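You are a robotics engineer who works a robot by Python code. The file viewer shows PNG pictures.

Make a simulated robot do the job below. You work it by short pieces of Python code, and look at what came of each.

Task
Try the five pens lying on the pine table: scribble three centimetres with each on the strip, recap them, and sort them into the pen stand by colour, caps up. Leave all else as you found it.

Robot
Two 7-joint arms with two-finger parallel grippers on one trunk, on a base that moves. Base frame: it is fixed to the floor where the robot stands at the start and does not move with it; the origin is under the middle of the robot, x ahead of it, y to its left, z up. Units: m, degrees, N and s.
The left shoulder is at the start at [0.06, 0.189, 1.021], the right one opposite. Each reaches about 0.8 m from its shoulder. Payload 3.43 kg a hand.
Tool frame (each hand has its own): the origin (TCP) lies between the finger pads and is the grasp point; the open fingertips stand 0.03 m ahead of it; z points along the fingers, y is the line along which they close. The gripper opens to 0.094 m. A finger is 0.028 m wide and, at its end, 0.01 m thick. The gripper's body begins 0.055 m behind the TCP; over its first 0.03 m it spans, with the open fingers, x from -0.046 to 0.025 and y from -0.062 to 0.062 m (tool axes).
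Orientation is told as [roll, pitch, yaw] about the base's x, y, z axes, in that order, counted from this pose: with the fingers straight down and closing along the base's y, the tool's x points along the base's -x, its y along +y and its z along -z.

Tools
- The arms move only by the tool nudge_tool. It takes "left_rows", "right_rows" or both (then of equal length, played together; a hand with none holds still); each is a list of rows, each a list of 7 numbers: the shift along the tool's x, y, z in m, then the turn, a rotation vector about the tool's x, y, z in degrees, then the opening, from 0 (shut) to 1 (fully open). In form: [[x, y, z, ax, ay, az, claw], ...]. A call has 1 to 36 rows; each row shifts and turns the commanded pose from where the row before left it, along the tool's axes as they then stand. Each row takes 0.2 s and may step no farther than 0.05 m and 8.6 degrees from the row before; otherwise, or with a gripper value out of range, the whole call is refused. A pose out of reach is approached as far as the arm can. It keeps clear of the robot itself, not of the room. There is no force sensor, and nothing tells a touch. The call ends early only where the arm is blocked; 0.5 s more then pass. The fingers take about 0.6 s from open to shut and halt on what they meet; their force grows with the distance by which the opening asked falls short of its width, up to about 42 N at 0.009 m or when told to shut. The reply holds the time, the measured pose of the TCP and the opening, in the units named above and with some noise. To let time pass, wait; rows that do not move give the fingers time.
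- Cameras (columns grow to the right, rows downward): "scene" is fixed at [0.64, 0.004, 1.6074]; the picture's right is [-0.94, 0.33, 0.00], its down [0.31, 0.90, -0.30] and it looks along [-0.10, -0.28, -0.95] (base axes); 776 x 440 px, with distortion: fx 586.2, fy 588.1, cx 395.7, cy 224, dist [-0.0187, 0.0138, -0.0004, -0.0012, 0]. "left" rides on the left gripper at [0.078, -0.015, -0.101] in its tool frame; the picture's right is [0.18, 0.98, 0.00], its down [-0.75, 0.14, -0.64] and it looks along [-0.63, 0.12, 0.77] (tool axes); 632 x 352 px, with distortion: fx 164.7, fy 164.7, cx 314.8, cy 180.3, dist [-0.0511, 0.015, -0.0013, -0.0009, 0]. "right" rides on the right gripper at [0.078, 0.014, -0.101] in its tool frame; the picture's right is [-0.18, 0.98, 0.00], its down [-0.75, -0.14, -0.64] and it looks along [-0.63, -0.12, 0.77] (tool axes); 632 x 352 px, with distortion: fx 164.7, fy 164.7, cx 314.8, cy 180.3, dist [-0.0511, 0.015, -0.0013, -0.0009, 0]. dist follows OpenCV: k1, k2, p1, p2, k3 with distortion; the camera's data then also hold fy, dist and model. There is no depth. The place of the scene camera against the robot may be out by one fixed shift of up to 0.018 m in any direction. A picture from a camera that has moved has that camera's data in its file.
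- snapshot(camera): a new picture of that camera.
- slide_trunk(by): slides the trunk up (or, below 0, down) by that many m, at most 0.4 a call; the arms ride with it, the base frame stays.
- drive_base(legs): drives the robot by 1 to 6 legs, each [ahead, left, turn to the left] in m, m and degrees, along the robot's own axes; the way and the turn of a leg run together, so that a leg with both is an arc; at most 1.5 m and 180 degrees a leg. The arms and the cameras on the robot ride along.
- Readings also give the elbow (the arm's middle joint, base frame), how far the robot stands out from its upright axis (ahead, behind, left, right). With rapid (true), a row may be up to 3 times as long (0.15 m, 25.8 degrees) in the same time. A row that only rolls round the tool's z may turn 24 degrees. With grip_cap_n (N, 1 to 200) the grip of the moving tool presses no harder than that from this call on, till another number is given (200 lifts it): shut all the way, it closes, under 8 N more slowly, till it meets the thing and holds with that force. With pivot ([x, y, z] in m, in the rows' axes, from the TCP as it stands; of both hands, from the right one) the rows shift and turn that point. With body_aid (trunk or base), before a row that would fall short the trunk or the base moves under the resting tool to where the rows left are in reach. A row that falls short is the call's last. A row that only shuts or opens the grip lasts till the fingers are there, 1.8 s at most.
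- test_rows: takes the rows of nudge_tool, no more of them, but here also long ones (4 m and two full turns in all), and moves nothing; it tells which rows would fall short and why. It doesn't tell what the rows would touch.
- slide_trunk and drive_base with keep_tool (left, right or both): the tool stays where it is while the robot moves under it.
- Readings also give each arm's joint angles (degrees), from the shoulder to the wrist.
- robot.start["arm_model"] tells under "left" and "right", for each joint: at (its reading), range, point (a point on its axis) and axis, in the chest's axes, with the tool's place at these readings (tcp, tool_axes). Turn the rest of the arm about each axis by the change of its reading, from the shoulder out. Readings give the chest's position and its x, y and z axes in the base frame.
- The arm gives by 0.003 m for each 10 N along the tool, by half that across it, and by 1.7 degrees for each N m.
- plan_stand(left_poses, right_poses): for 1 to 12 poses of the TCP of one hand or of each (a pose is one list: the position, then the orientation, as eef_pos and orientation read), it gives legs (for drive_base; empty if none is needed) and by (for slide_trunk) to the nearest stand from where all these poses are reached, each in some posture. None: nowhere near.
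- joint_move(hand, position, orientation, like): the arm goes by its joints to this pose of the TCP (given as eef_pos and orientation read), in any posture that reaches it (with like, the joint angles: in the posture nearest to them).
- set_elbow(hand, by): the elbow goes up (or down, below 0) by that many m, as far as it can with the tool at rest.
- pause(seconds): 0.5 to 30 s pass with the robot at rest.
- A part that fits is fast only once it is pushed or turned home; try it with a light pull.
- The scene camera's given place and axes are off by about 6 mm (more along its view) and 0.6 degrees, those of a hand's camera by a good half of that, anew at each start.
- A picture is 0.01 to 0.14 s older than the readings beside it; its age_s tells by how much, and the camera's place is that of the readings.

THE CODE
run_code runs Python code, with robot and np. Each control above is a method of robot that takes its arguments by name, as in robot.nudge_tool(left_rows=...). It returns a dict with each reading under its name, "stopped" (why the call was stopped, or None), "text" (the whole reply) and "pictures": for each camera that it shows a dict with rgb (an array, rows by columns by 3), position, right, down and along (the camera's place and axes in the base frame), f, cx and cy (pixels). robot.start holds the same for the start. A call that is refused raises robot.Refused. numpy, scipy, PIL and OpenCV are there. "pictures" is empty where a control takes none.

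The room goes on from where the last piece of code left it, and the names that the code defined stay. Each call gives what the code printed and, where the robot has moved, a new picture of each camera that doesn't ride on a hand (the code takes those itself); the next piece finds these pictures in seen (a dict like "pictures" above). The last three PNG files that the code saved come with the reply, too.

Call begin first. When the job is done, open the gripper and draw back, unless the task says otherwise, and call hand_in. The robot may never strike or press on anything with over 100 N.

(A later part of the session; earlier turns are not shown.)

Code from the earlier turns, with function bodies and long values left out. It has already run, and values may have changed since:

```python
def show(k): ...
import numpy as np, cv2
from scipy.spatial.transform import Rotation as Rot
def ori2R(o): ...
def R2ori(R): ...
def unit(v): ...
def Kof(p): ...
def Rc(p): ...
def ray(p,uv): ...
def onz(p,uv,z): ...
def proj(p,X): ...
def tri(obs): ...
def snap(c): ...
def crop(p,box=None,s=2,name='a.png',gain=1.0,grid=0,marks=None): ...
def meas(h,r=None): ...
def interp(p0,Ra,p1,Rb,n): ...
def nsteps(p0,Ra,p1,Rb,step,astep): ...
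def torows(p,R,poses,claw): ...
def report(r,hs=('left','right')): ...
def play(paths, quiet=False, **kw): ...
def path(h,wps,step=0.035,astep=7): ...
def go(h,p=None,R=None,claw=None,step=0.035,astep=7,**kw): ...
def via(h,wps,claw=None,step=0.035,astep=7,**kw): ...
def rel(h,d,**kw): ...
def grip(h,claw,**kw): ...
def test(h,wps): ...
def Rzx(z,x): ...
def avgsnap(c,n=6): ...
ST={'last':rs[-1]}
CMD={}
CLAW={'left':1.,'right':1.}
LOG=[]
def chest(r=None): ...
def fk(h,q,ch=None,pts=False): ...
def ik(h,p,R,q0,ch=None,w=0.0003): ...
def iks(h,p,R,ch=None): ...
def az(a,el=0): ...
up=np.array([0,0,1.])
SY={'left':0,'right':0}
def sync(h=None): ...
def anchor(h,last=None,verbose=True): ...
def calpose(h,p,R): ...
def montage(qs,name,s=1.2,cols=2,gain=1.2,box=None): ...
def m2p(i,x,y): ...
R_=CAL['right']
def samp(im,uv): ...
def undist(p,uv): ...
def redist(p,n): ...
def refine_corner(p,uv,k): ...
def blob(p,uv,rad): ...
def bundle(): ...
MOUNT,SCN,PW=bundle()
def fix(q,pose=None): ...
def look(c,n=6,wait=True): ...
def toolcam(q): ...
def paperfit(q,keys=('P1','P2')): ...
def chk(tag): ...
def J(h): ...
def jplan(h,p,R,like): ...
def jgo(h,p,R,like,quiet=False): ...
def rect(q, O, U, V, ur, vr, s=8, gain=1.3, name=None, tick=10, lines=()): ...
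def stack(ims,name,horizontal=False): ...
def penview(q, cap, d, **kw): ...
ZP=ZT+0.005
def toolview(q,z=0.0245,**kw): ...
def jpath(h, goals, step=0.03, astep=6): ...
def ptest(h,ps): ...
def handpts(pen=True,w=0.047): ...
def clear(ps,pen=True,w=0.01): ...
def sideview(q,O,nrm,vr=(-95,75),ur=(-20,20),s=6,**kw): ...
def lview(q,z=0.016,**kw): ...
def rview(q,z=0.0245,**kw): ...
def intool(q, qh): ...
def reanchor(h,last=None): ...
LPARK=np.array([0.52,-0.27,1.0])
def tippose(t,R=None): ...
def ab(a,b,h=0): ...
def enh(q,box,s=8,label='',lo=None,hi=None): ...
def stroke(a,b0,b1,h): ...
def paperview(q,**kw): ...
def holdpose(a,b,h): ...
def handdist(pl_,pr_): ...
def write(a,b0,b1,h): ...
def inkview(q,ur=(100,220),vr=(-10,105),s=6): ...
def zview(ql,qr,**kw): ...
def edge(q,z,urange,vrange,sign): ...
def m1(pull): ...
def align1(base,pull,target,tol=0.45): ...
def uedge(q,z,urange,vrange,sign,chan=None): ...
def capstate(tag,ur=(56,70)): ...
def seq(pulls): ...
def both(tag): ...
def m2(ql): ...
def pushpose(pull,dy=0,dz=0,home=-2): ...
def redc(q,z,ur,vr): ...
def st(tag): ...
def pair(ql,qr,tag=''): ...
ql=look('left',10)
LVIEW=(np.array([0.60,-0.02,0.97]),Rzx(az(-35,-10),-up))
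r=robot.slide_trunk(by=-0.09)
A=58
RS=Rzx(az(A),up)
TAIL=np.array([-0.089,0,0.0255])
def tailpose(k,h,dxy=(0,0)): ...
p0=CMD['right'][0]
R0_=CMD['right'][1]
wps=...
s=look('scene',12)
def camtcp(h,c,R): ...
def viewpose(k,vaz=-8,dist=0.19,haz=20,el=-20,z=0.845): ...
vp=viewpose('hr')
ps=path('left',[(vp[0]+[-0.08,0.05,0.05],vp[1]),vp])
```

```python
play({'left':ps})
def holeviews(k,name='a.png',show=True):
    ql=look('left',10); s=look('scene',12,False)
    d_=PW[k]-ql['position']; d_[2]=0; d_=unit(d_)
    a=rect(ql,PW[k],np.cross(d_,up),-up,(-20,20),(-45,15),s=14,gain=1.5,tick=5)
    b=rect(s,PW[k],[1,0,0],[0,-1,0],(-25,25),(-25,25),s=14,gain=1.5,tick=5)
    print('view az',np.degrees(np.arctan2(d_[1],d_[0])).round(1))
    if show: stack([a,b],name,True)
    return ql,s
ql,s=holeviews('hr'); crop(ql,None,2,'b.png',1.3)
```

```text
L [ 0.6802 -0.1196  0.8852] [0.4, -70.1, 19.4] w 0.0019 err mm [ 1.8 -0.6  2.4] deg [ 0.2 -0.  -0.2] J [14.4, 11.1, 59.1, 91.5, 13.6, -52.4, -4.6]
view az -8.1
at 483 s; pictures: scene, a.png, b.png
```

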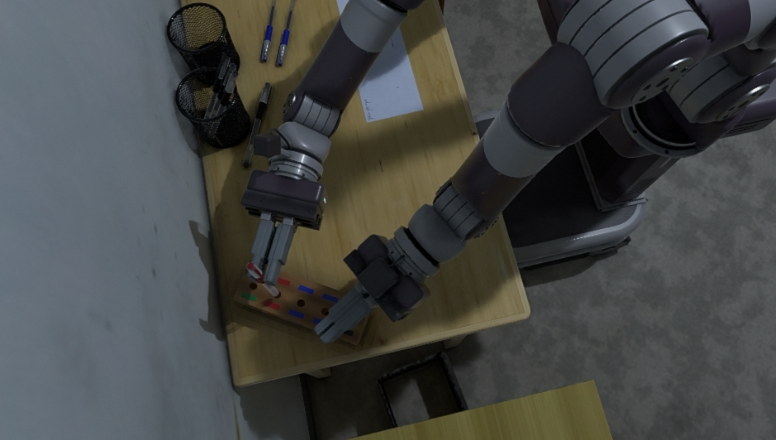

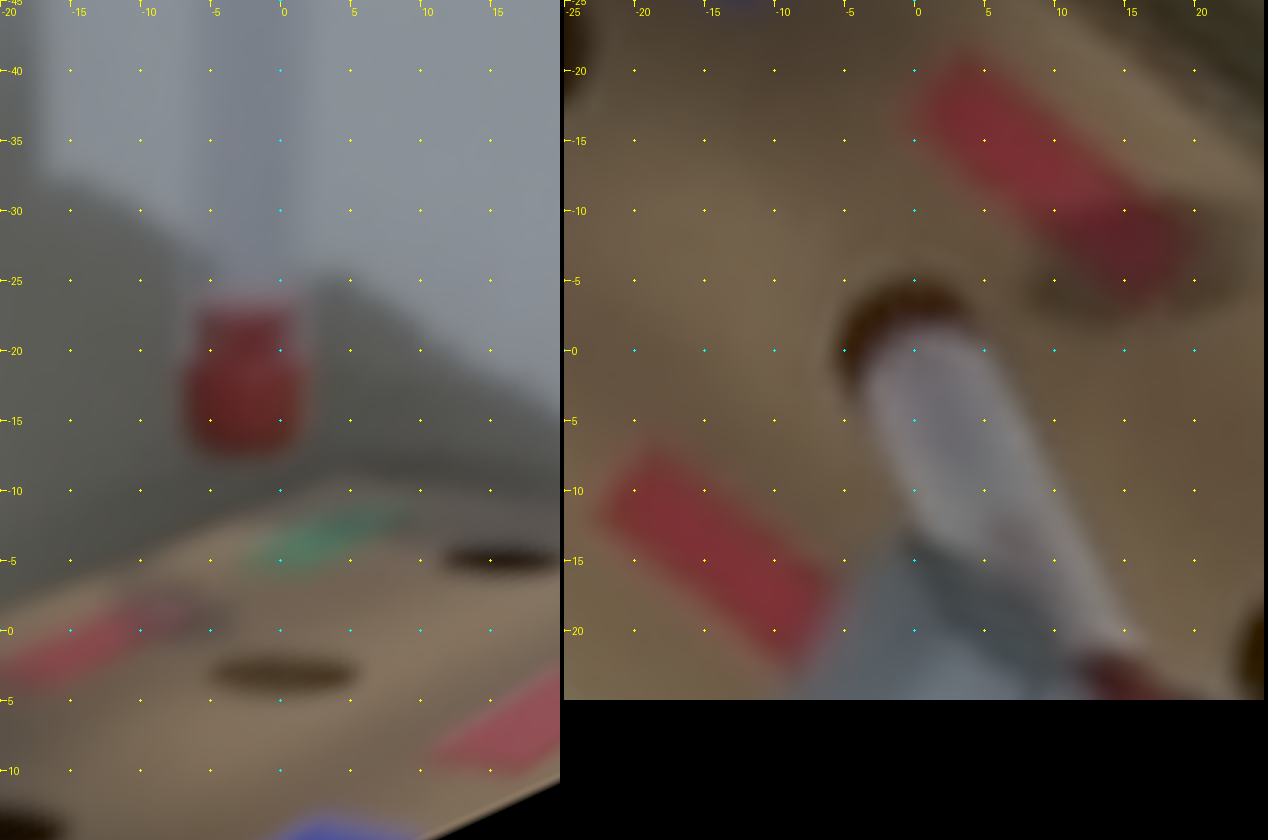

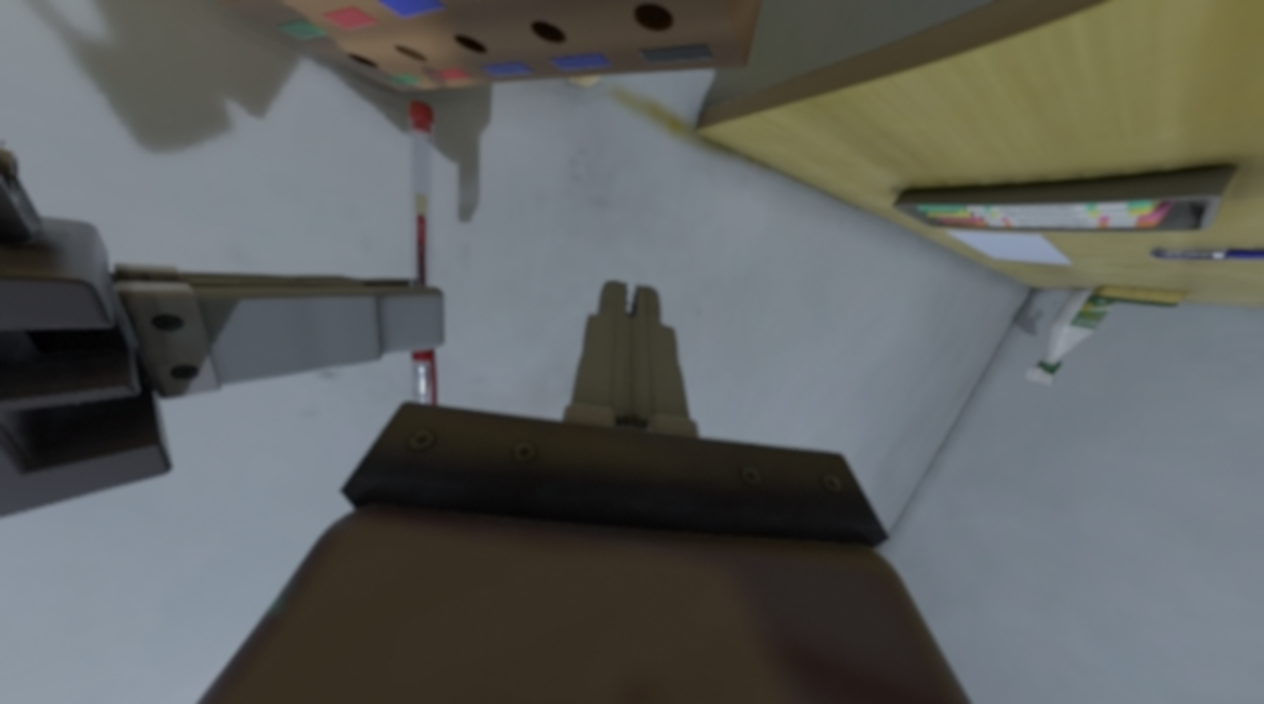

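```python
def holeviews(k,name='a.png'):
    ql=look('left',10); s=look('scene',12,False)
    d_=PW[k]-ql['position']; d_[2]=0; d_=unit(d_); u1=np.cross(d_,up)
    r_=PW[k]-s['position']; r_[2]=0; r_=unit(r_); u2=np.cross(up,r_)
    a=rect(ql,PW[k],u1,-up,(-15,15),(-35,12),s=16,gain=1.5,tick=5)
    b=rect(s,PW[k],u2,r_,(-15,15),(-12,35),s=16,gain=1.5,tick=5)
    HV.update(u1=u1,u2=u2,ql=ql,s=s)
    stack([a,b],name,True)
def corr(e1,e2):
    # offsets of the tail from the hole (mm) along u1 and u2 -> shift to make (m)
    return -np.linalg.solve(np.array([HV['u1'][:2],HV['u2'][:2]]),np.array([e1,e2]))/1000
HV={}
dxy=np.array([0.0022,-0.0030])
go('right',tailpose('hr',0,dxy),step=0.002)
holeviews('hr')
```

```text
R [ 0.7447 -0.2227  0.8822] [-126.3, 89.9, 111.9] w 0.0094 err mm [-0.6  0.8  1.5] deg [0.1 0.  0.2] J [-29.4, 67.3, 28.7, 35.1, -46.6, -51.9, -146.8]
at 485 s; pictures: scene, a.png
```

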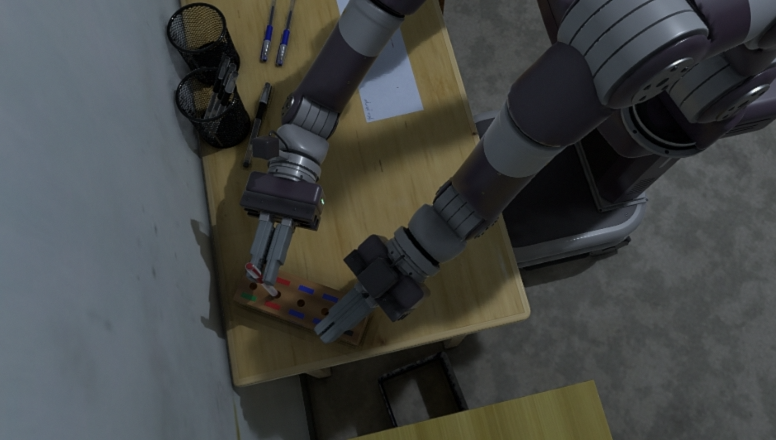

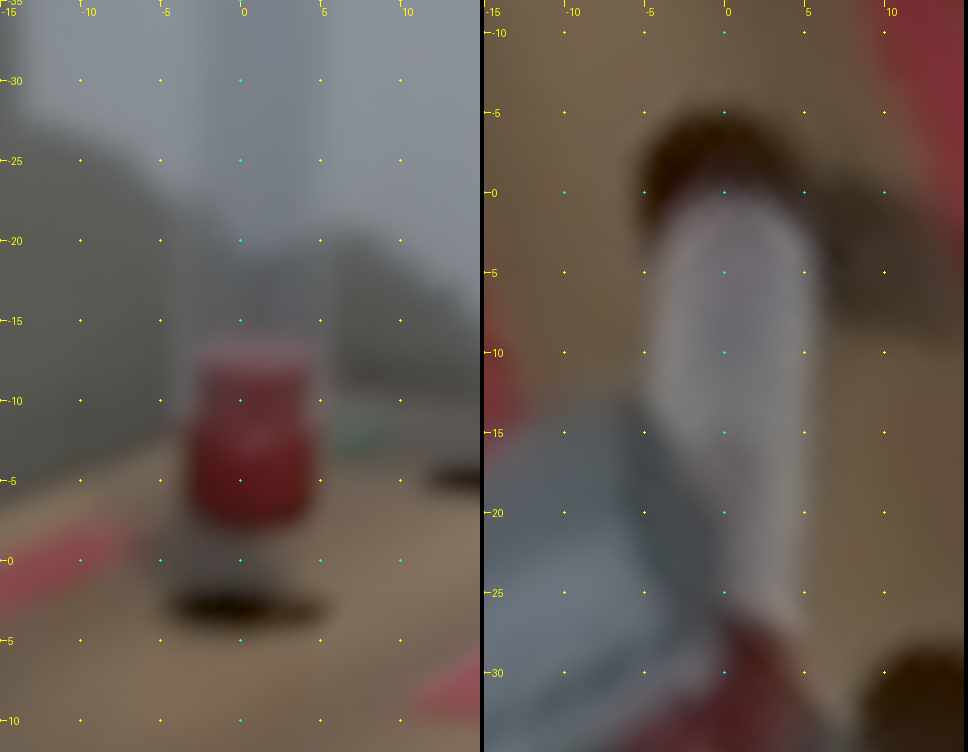

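```python
dxy=dxy+corr(0.5,1.0); print(dxy)
go('right',tailpose('hr',-3,dxy),step=0.001,quiet=True)
holeviews('hr','a.png')
go('right',tailpose('hr',-10,dxy),step=0.001)
holeviews('hr','b.png')
qr=look('right'); print('end',uedge(qr,.0245,(58,70),(-3,2),1),uedge(qr,.0245,(58,70),(-3,2),-1)); rview(qr,gain=1.5,name='c.png')
```

```text
[ 0.0006 -0.0023]
R [ 0.7443 -0.223   0.8729] [-121.5, 89.9, 116.6] w 0.0094 err mm [ 0.6 -0.2  2.2] deg [0.1 0.  0.1] J [-29.5, 68.8, 28.5, 34.2, -46.1, -52.2, -147.3]
end 60.87 59.47
at 489 s; pictures: scene, a.png, b.png, c.png
```

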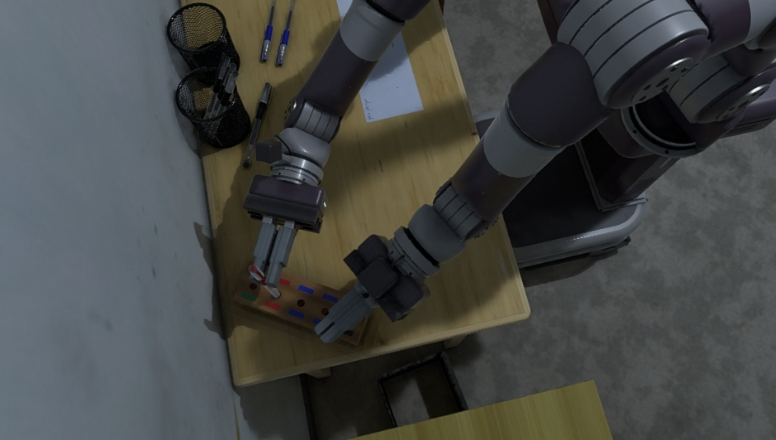

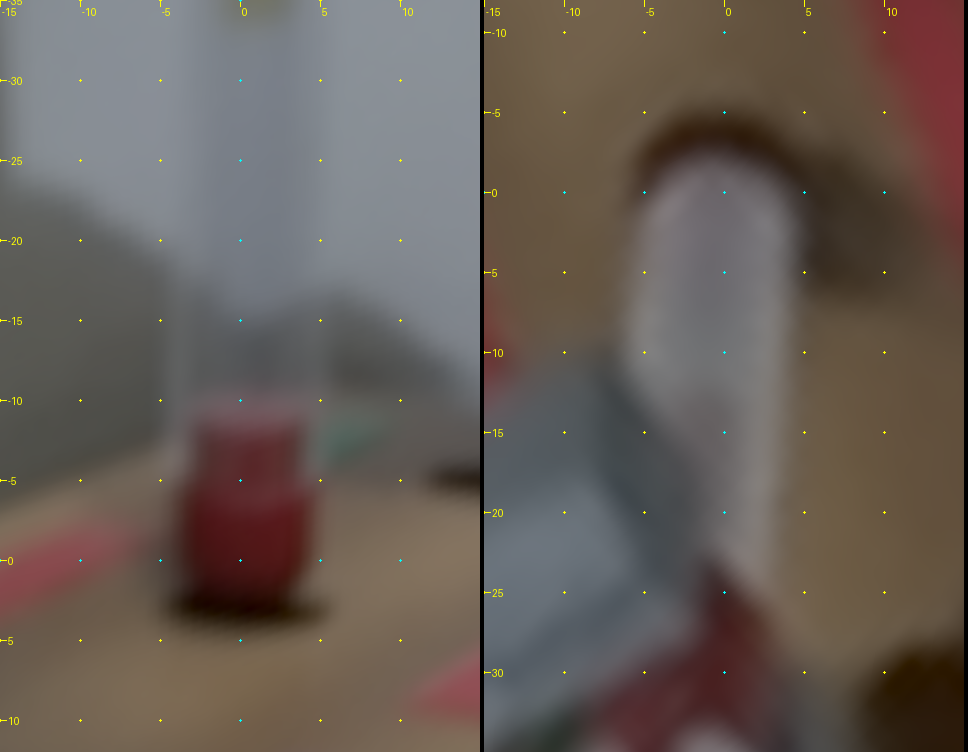

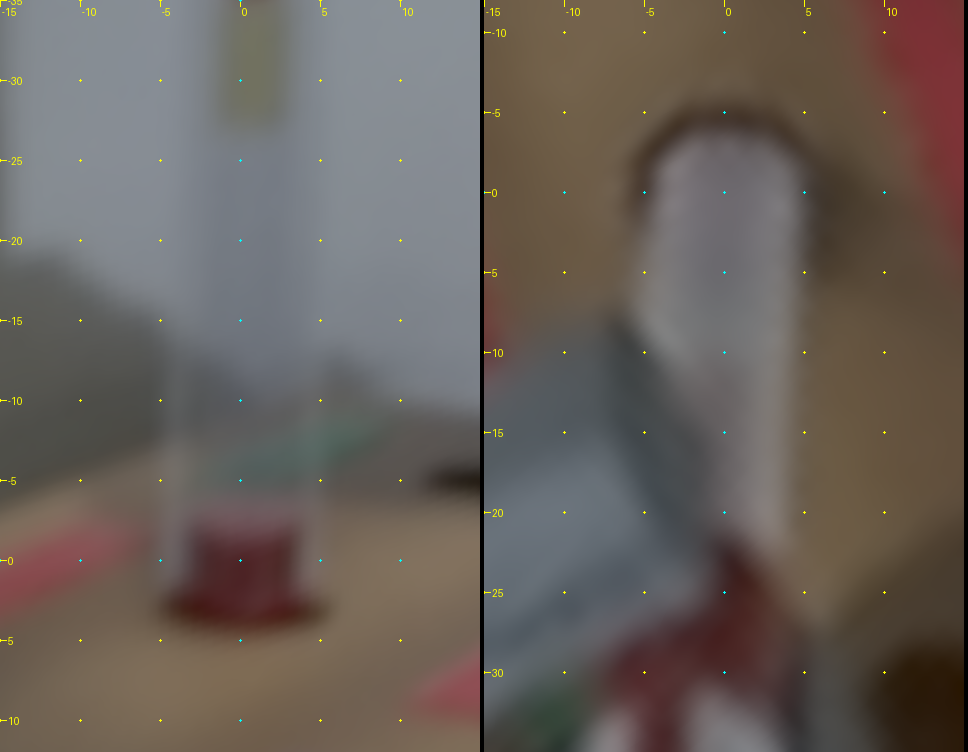

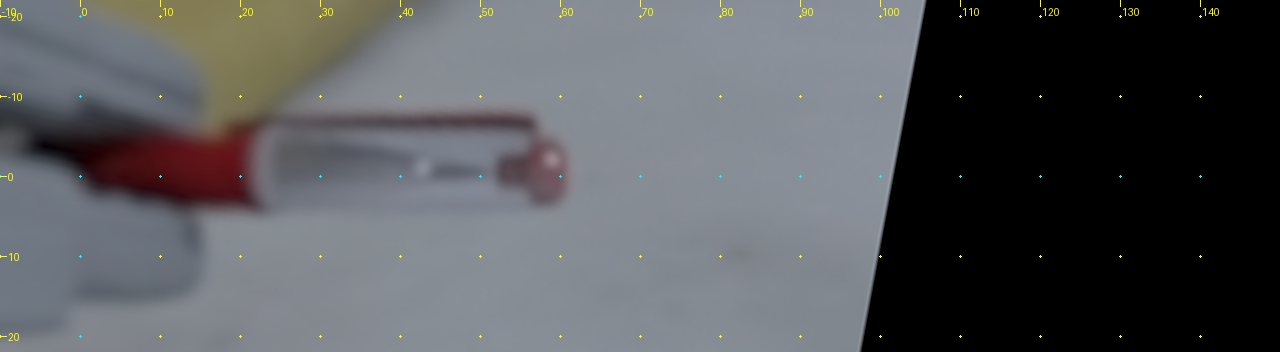

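```python
for h in (-20,-28,-34):
    go('right',tailpose('hr',h,dxy),step=0.002)
ql=look('left',10); qr=look('right'); print('end',uedge(qr,.0245,(58,70),(-3,2),1))
def standview(ql,k='hr'):
    d_=PW[k]-ql['position']; d_[2]=0; d_=unit(d_); return rect(ql,PW[k],np.cross(d_,up),-up,(-30,30),(-130,20),s=6,gain=1.5)
im1=standview(ql)
grip('right',0.2); 
ql=look('left',10); qr2_=look('right'); s=look('scene')
stack([im1,standview(ql)],'a.png',True); stack([rview(qr,gain=1.5),rview(qr2_,gain=1.5)],'b.png')
```

```text
R [ 0.7427 -0.2227  0.8623] [-133.7, 90.0, 104.4] w 0.0094 err mm [-1.   0.1  1.6] deg [0.  0.  0.1] J [-29.6, 70.8, 28.1, 33.1, -45.8, -52.4, -147.7]
R [ 0.742  -0.2219  0.8538] [170.9, 89.9, 49.2] w 0.0094 err mm [-1.7  0.9  1.1] deg [ 0.1 -0.1  0.3] J [-29.7, 72.7, 27.5, 32.0, -45.6, -52.5, -148.1]
R [ 0.7435 -0.2236  0.8482] [-123.8, 89.8, 114.4] w 0.0094 err mm [-0.2 -0.8  1.5] deg [0.2 0.1 0.2] J [-29.5, 74.3, 26.6, 31.1, -45.9, -52.5, -147.7]
end 60.88
R [ 0.7417 -0.223   0.8466] [-91.9, 89.9, 146.2] w 0.0193 err mm [-2.  -0.2 -0.1] deg [0.1 0.1 0.1] J [-29.6, 74.4, 26.6, 31.1, -45.8, -52.4, -147.7]
at 496 s; pictures: scene, a.png, b.png
```

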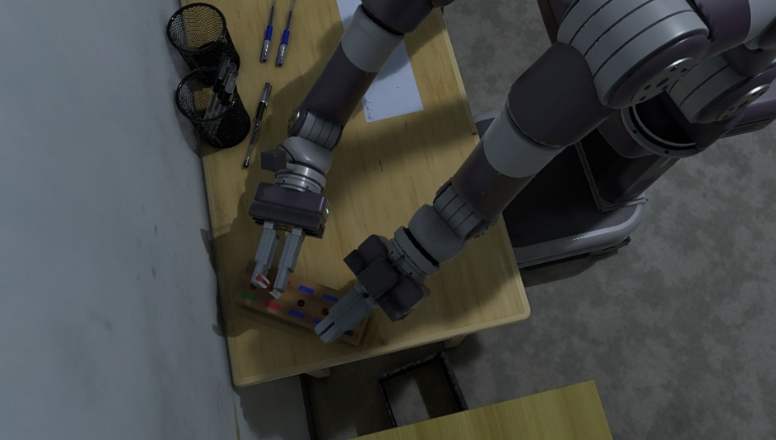

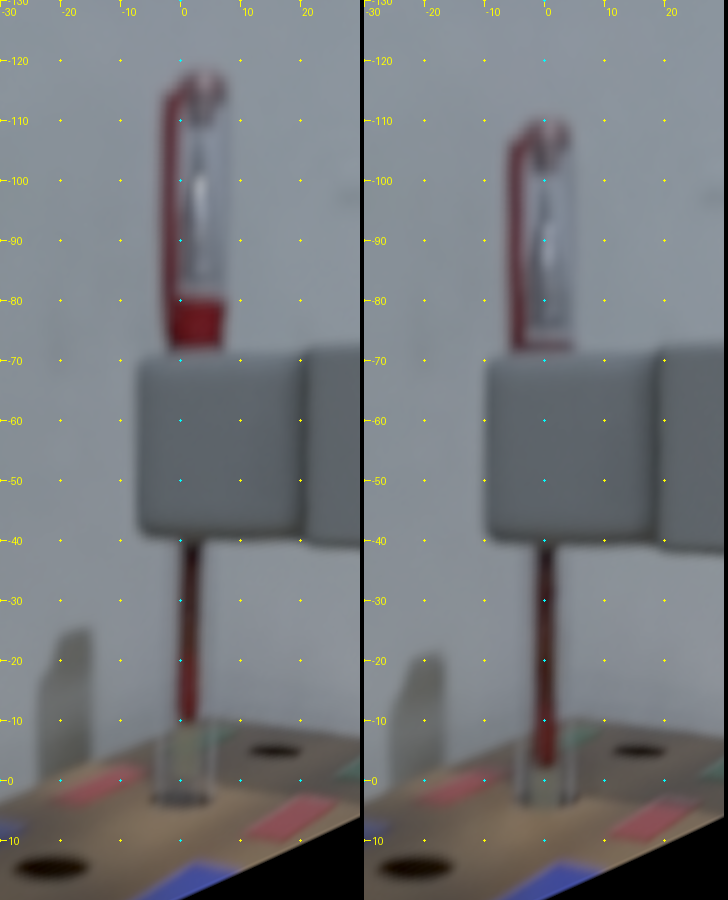

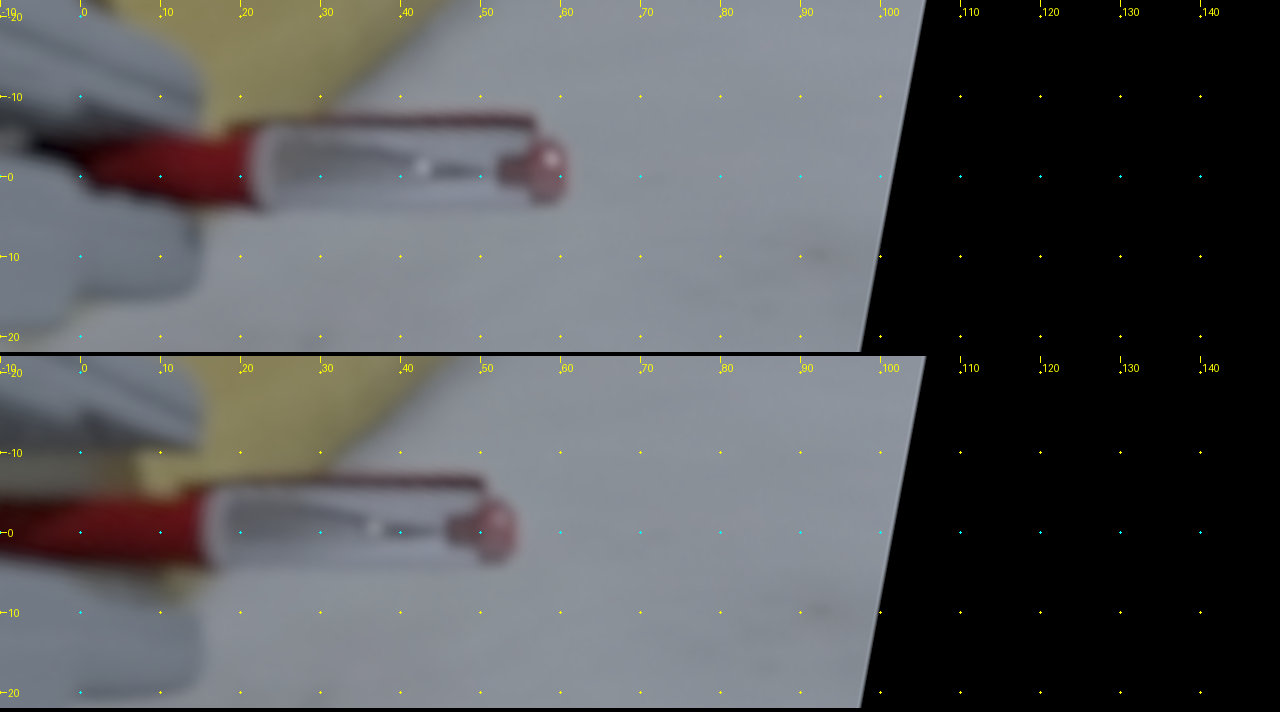

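```python
go('right',CMD['right'][0]-RS@[0,0,0.03],step=0.005,quiet=True)
go('left',CMD['left'][0]+[-0.10,0.03,0.03],quiet=True)
LP2=(np.array([0.52,-0.05,0.97]),LVIEW[1])
go('left',*LP2)
go('right',[0.62,-0.38,0.95])
anchor('right'); anchor('left')
def trunk(by):
    z0=chest()[0][2]; r=robot.slide_trunk(by=by); ST['last']=r
    for h in CMD: CMD[h][0]=CMD[h][0]+[0,0,by]; SY[h]=len(LOG)
    print('chest',z0,'->',r['chest position']); report(r)
trunk(1.097-chest()[0][2])
ps=jpath('right',[[-20,15,30,112,-25,-50,-80],[-10,10,25,118,0,-22,-20],[-5,10,22,112,0,20,-10],([0.52,-0.72,0.90],ori2R([0,0,-7]),[10,30,25,90,0,35,-10])]); print(ptest('right',ps),clear(ps,False))
```

```text
L [ 0.5228 -0.0509  0.974 ] [-0.3, -80.1, -34.8] w 0.0019 err mm [ 2.8 -0.9  4. ] deg [-0.1 -0.1 -0.1] J [66.9, 11.0, 49.1, 93.0, -99.8, -83.8, 26.8]
R [ 0.617  -0.3801  0.9488] [-59.9, 89.8, 178.2] w 0.0193 err mm [-3.  -0.1 -1.2] deg [0.  0.2 0.1] J [-14.5, 18.1, 60.3, 75.6, -52.6, -73.4, -159.5]
anchor right 13 mm [-1.29  0.11  1.38] sd [1.01 0.5  1.01] deg [0.087 0.059 0.162]
anchor left 11 mm [ 2.02 -0.53  2.53] sd [0.52 0.21 0.7 ] deg [ 0.113 -0.001 -0.169]
chest 1.0282 -> [0.1127, -0.4119, 1.0978]
L [ 0.5218 -0.0503  1.0413] [-0.4, -80.1, -34.5] w 0.0019 err mm [-0.3  0.1 -0.1] deg [-0.2 -0.   0.3] J [66.8, 9.6, 51.3, 91.2, -99.8, -84.0, 27.9]
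R [ 0.6178 -0.3793  1.0185] [-87.8, 89.7, 150.4] w 0.0193 err mm [-1.4  1.  -1.6] deg [0.1 0.2 0. ] J [-14.4, 18.1, 60.1, 75.9, -52.7, -73.7, -159.5]
jpath 43 [ 11.  26.  25.  97.   0.  32. -10.] tcp [ 0.52 -0.72  0.9 ] [ 0.635 -0.382  1.038] cam min z 1.0
right hand would fall short: row 19, 20, 21 (row 19: the arm can't take that pose from this posture; short by 0.013 m and 6.0 degrees; another posture of the arm reaches the last pose; with body_aid the robot looks for a place from which the rows are in reach) {'table': 0.123, 'wall': 0.145, 'cups': 0.103, 'stand': 0.267, 'pens in stand': 0.214}
at 504 s; pictures: scene
```

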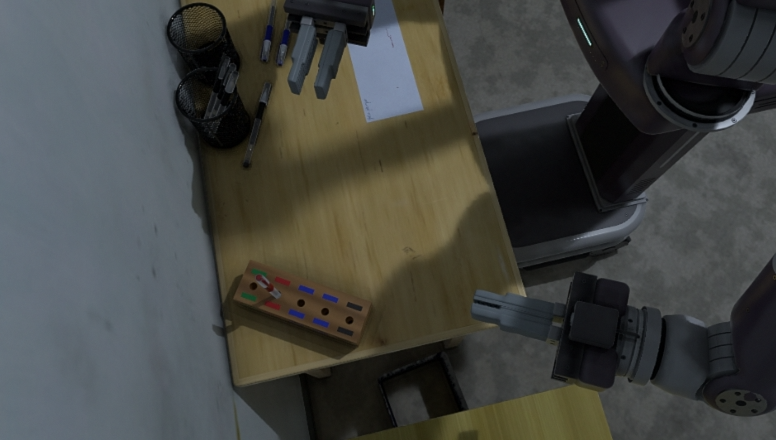

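```python
def safe(h,ps,pen=False,w=0.012,minc=0.012,skip=('pens in stand',),**kw):
    t_=ptest(h,ps); c_=clear(ps,pen,w); o='left' if h=='right' else 'right'
    hd=min((handdist(p,CMD[o]) if h=='left' else handdist(CMD[o],p)) for p in ps)
    print(t_,c_,'hands',round(hd,3))
    assert t_.startswith('every row') and all(v>=minc for k,v in c_.items() if k not in skip), 'not safe'
    return play({h:ps},**kw)
ps=jpath('right',[[-18,12,50,100,0,-65,-40],[-8,10,28,112,0,20,-10],([0.52,-0.72,0.90],ori2R([0,0,-7]),[10,30,25,90,0,35,-10])]); safe('right',ps)
go('right',[0.61,-0.79,0.86],Rzx(az(-7,-85),-up),claw=0.5)
q=look('right'); crop(q,None,2.4,'a.png',1.3,20)
```

```text
jpath 43 [ 11.  26.  25.  97.   0.  32. -10.] tcp [ 0.51 -0.72  0.9 ] [ 0.656 -0.383  1.033] cam min z 0.953
every row is in reach {'table': 0.123, 'wall': 0.121, 'cups': 0.064, 'stand': 0.268, 'pens in stand': 0.214} hands 0.282
R [ 0.5167 -0.7197  0.897 ] [-0.1, -0.2, -6.9] w 0.0193 err mm [-3.3  0.3 -3. ] deg [-0.1 -0.2  0.1] J [11.1, 33.5, 15.7, 104.6, -0.1, 26.1, -10.2]
R [ 0.6072 -0.7888  0.8566] [0.1, -4.5, -7.2] w 0.0471 err mm [-2.8  1.2 -3.4] deg [ 0.2  0.5 -0.2] J [16.3, 51.9, 10.1, 80.4, 2.4, 33.2, -17.0]
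at 516 s; pictures: scene, a.png
```

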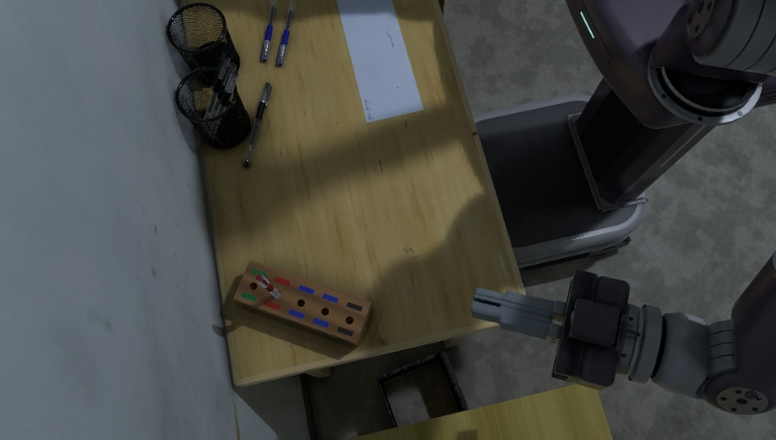

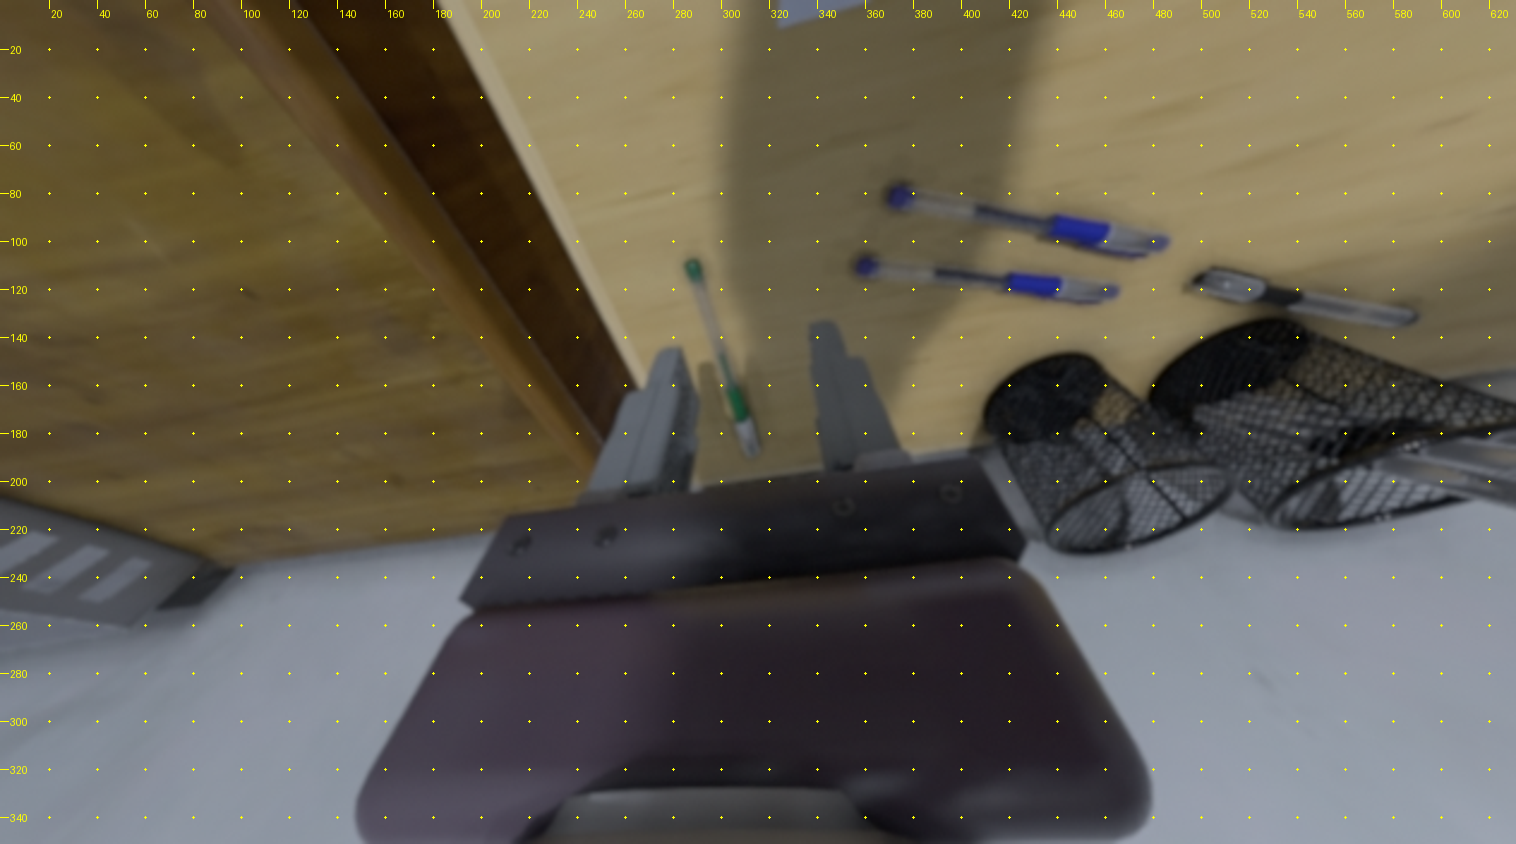

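```python
print('cabinet corner',tri([(fix(R_[1]),(219,183)),(fix(R_[2]),(152,178)),(fix(R_[5]),m2p(2,165,655))]))
def refresh(h,n=8,amp=0.004,d=(0,0,1)):
    SY[h]=len(LOG); p=CMD[h][0].copy(); d=np.array(d,float); e=np.cross(d,[0.3,0.7,0.1]); e=unit(e); f=np.cross(d,e)
    for i in range(n-1):
        a=2*np.pi*i/(n-1); go(h,p+amp*(np.cos(a)*e+np.sin(a)*f+d*(i%2)),step=0.002,quiet=True)
    go(h,p,step=0.002,quiet=True); return anchor(h)
refresh('right')
q=look('right')
gt=onz(q,(288,107.5),ZP); gc=onz(q,(313.5,189.5),ZP); d=unit(gc-gt); print(gt,gc,np.linalg.norm(gc-gt),np.degrees(np.arctan2(d[1],d[0])))
stack([penview(q,gc,d),penview(fix(R_[2]),gc,d)],'a.png')
for a_,b_ in (((368,80),(487,100.5)),((354,110),(466,121))): print(onz(q,a_,ZP),onz(q,b_,ZP))
```

```text
cabinet corner (array([ 0.7687, -0.9658,  0.7526]), [0.005997611959660901, 0.003969509602130556, 0.007761196927750702])
anchor right 8 mm [-2.03  0.61 -2.37] sd [0.8  0.38 0.83] deg [-0.022  0.129 -0.291]
[ 0.5902 -0.8138  0.7518] [ 0.7442 -0.831   0.7518] 0.154956094853289 -6.395765262218977
[ 0.5896 -0.7161  0.7518] [ 0.6576 -0.5729  0.7518]
[ 0.6187 -0.7364  0.7518] [ 0.6801 -0.5902  0.7518]
at 524 s; pictures: scene, a.png
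```

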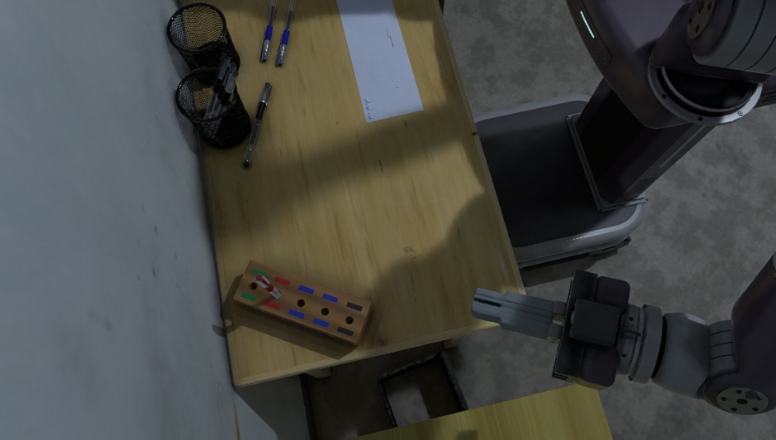

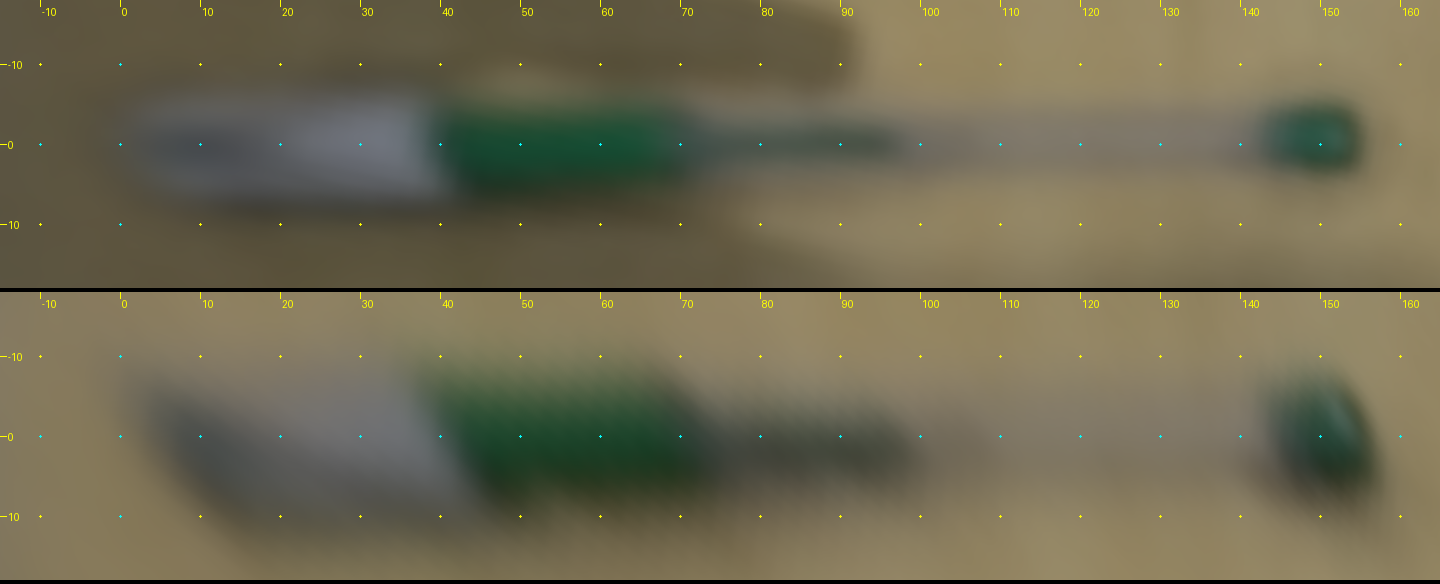

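```python
ZG=0.7770
def pick(g,R,claw=0.28,force=20,h0=0.03):
    go('right',[g[0],g[1],ZG+h0],R,claw=claw,step=0.015,quiet=True)
    go('right',[g[0],g[1],ZG+0.010],step=0.005,quiet=True)
    return look('right')
def pick2(g,force=20):
    go('right',[g[0],g[1],ZG],step=0.002)
    qa=look('right'); grip('right',0.0,grip_cap_n=20)
    if force>20: grip('right',0.0,grip_cap_n=force,quiet=True)
    rel('right',[0,0,0.03],step=0.006,quiet=True); qc=look('right'); print('w',ST['last']['right_grip_width'])
    return qa,qc
g=gt+d*0.052+np.cross(up,d)*-0.0005; Rg=Rzx(-up,-d)
print(test('right',[([g[0],g[1],0.80],Rg),([g[0],g[1],ZG],Rg)]),clear([(np.array([g[0],g[1],ZG]),Rg)],False))
q1=pick(g,Rg); im=toolview(q1,z=0.0345); im.save('a.png')
```

```text
every row is in reach {'table': 0.0, 'wall': 0.087, 'cups': 0.118, 'stand': 0.516, 'pens in stand': 0.544}
at 527 s; pictures: scene, a.png
```

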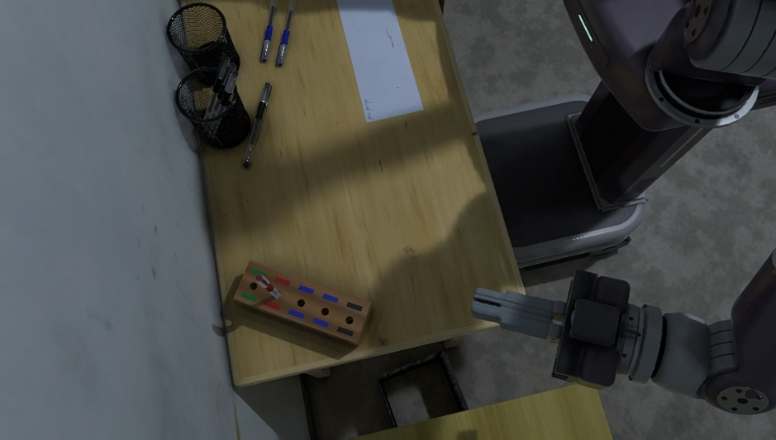

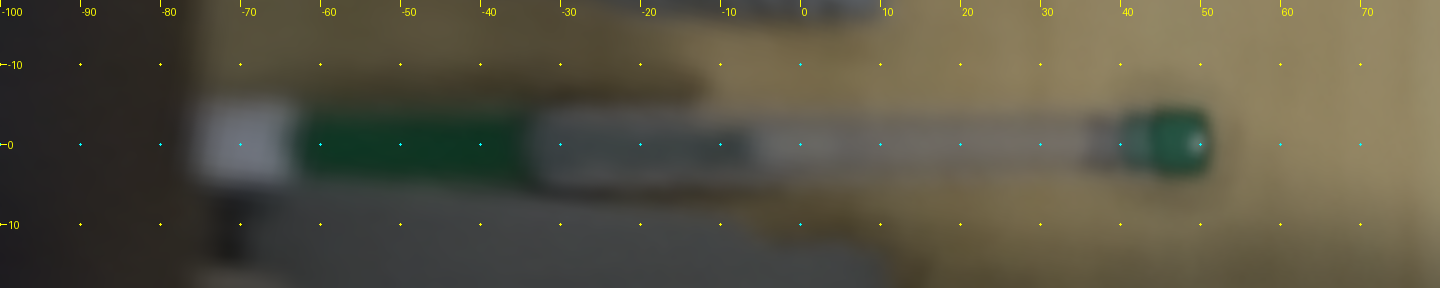

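```python
qa,qc=pick2(g)
toolview(qc).save('a.png')
assert 0.006<ST['last']['right_grip_width']<0.012
DST=az(-96); CST=np.array([0.500,-0.375,ZP])   # where the cap's end is to lie
Rs=Rzx(-up,-DST); gs=CST-DST*0.099
ps=path('right',[([0.56,-0.78,0.87],None),([0.50,-0.55,0.87],Rzx(-up,az(130))),([gs[0],gs[1],0.83],Rs),([gs[0],gs[1],ZG+0.012],Rs)])
safe('right',ps,pen=True,minc=0.004)
go('right',[gs[0],gs[1],ZG+0.0008],step=0.002)
grip('right',0.22,grip_cap_n=200)
rel('right',[0,0,0.05],step=0.008)
```

```text
R [ 0.6417 -0.8199  0.7773] [0.2, -0.1, -6.3] w 0.0263 err mm [-0.1  0.2  0.3] deg [ 0.2 -0.1  0.1] J [17.5, 74.1, 3.8, 56.2, 0.2, 45.7, -17.3]
R [ 0.6407 -0.8201  0.7782] [-0.2, -0.4, -6.4] w 0.0078 err mm [-1.1 -0.   1.2] deg [-0.2 -0.4 -0. ] J [17.4, 73.5, 4.2, 56.9, 0.0, 44.9, -17.2]
w 0.0077
every row is in reach {'table': 0.012, 'wall': 0.068, 'cups': 0.119, 'stand': 0.117, 'pens in stand': 0.113} hands 0.114
R [ 0.511  -0.2779  0.7891] [0.0, 0.0, -95.6] w 0.0077 err mm [ 0.7 -1.4  0.1] deg [0.  0.  0.4] J [-48.4, 59.7, 13.3, 71.1, 0.1, 35.8, 138.1]
R [ 0.5093 -0.2765  0.7784] [0.0, 0.0, -95.6] w 0.0077 err mm [-1.   0.   0.6] deg [0.  0.  0.4] J [-48.7, 61.1, 13.4, 70.2, 0.0, 35.2, 138.4]
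R [ 0.5076 -0.2758  0.7786] [0.5, -0.2, -95.7] w 0.021 err mm [-2.7  0.7  0.8] deg [-0.2 -0.5  0.3] J [-49.0, 60.9, 13.6, 70.5, -0.7, 34.8, 139.3]
R [ 0.5072 -0.2753  0.827 ] [0.5, -0.2, -95.7] w 0.021 err mm [-3.1  1.2 -0.8] deg [-0.2 -0.5  0.3] J [-49.0, 54.2, 12.9, 74.1, -0.7, 38.5, 139.2]
at 541 s; pictures: scene, a.png
```

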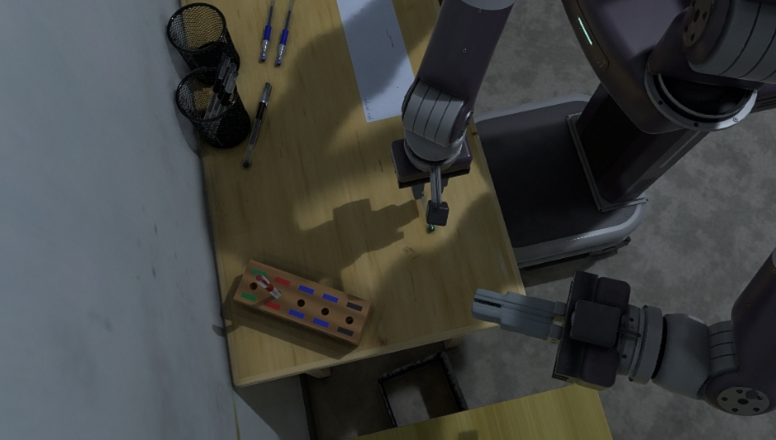

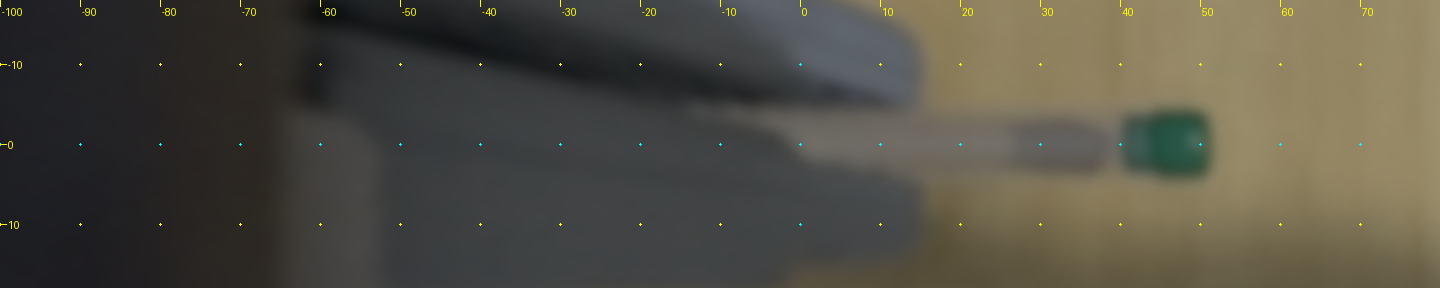

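```python
Rp=Rzx(-up,DST); p_=CST-DST*0.075+[0,0,0.06]
p0=CMD['right'][0]
ps=path('right',[(p_,Rzx(-up,az(174))),(p_,Rp)],astep=8); safe('right',ps)
CLAW['right']=0.5
refresh('right')
q=look('right'); s=look('scene')
stack([penview(q,CST,DST),penview(s,CST,DST)],'a.png')
```

```text
every row is in reach {'table': 0.035, 'wall': 0.246, 'cups': 0.188, 'stand': 0.143, 'pens in stand': 0.125} hands 0.114
R [ 0.5066 -0.3002  0.813 ] [-0.2, -0.2, 84.4] w 0.021 err mm [-1.2  0.2  1.2] deg [ 0.2 -0.2  0.4] J [-46.7, 52.0, 16.9, 76.6, 0.1, 34.1, -43.8]
anchor right 8 mm [-1.89  0.05  0.37] sd [0.87 0.84 0.75] deg [ 0.176 -0.118  0.4  ]
at 555 s; pictures: scene, a.png
```

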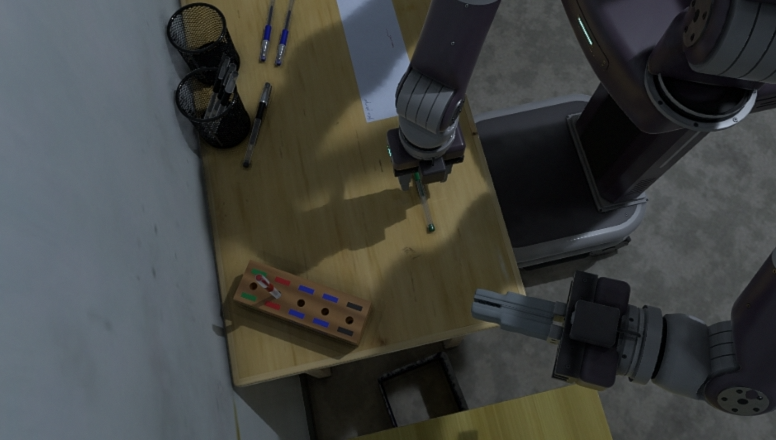

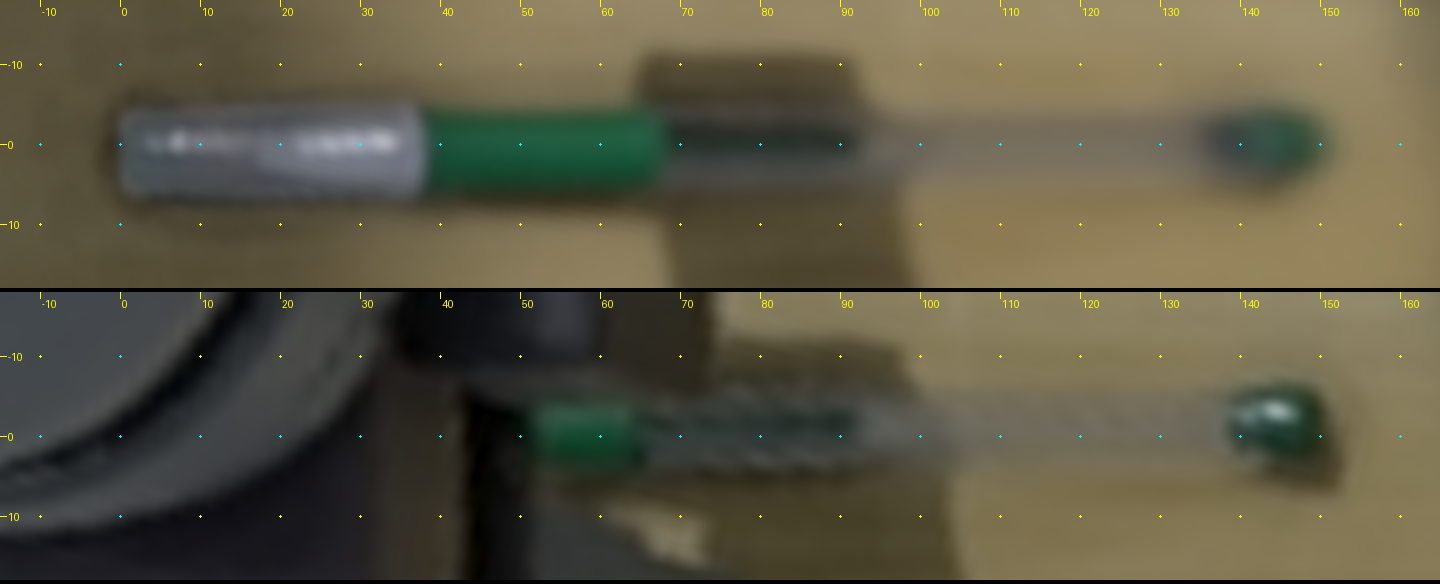

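```python
def workpick(u0,v0,v1):
    n=np.cross(up,DST); c2=CST-DST*u0/1000+n*v0/1000; t2=CST-DST*(u0+150)/1000+n*v1/1000; d2=unit(c2-t2)
    g=c2-d2*0.061; q1=pick(g,Rzx(-up,d2),claw=0.3,h0=0.02); qa,qc=pick2(g,200)
    stack([toolview(q1,z=.0345),toolview(qa),toolview(qc)],'a.png'); return qc
qc=workpick(0,0.8,-0.5)
```

```text
R [ 0.5062 -0.3146  0.7769] [0.0, -0.1, 84.4] w 0.0281 err mm [-0.4 -0.2 -0.1] deg [ 0.1 -0.  -0.1] J [-45.4, 55.4, 18.9, 75.6, 0.1, 29.9, -45.1]
R [ 0.5062 -0.3145  0.777 ] [-0.1, 0.1, 84.5] w 0.0094 err mm [-0.4 -0.1  0. ] deg [-0.1 -0.1  0. ] J [-45.5, 55.5, 18.8, 75.4, -0.3, 30.1, -44.6]
w 0.009
at 562 s; pictures: scene, a.png
```

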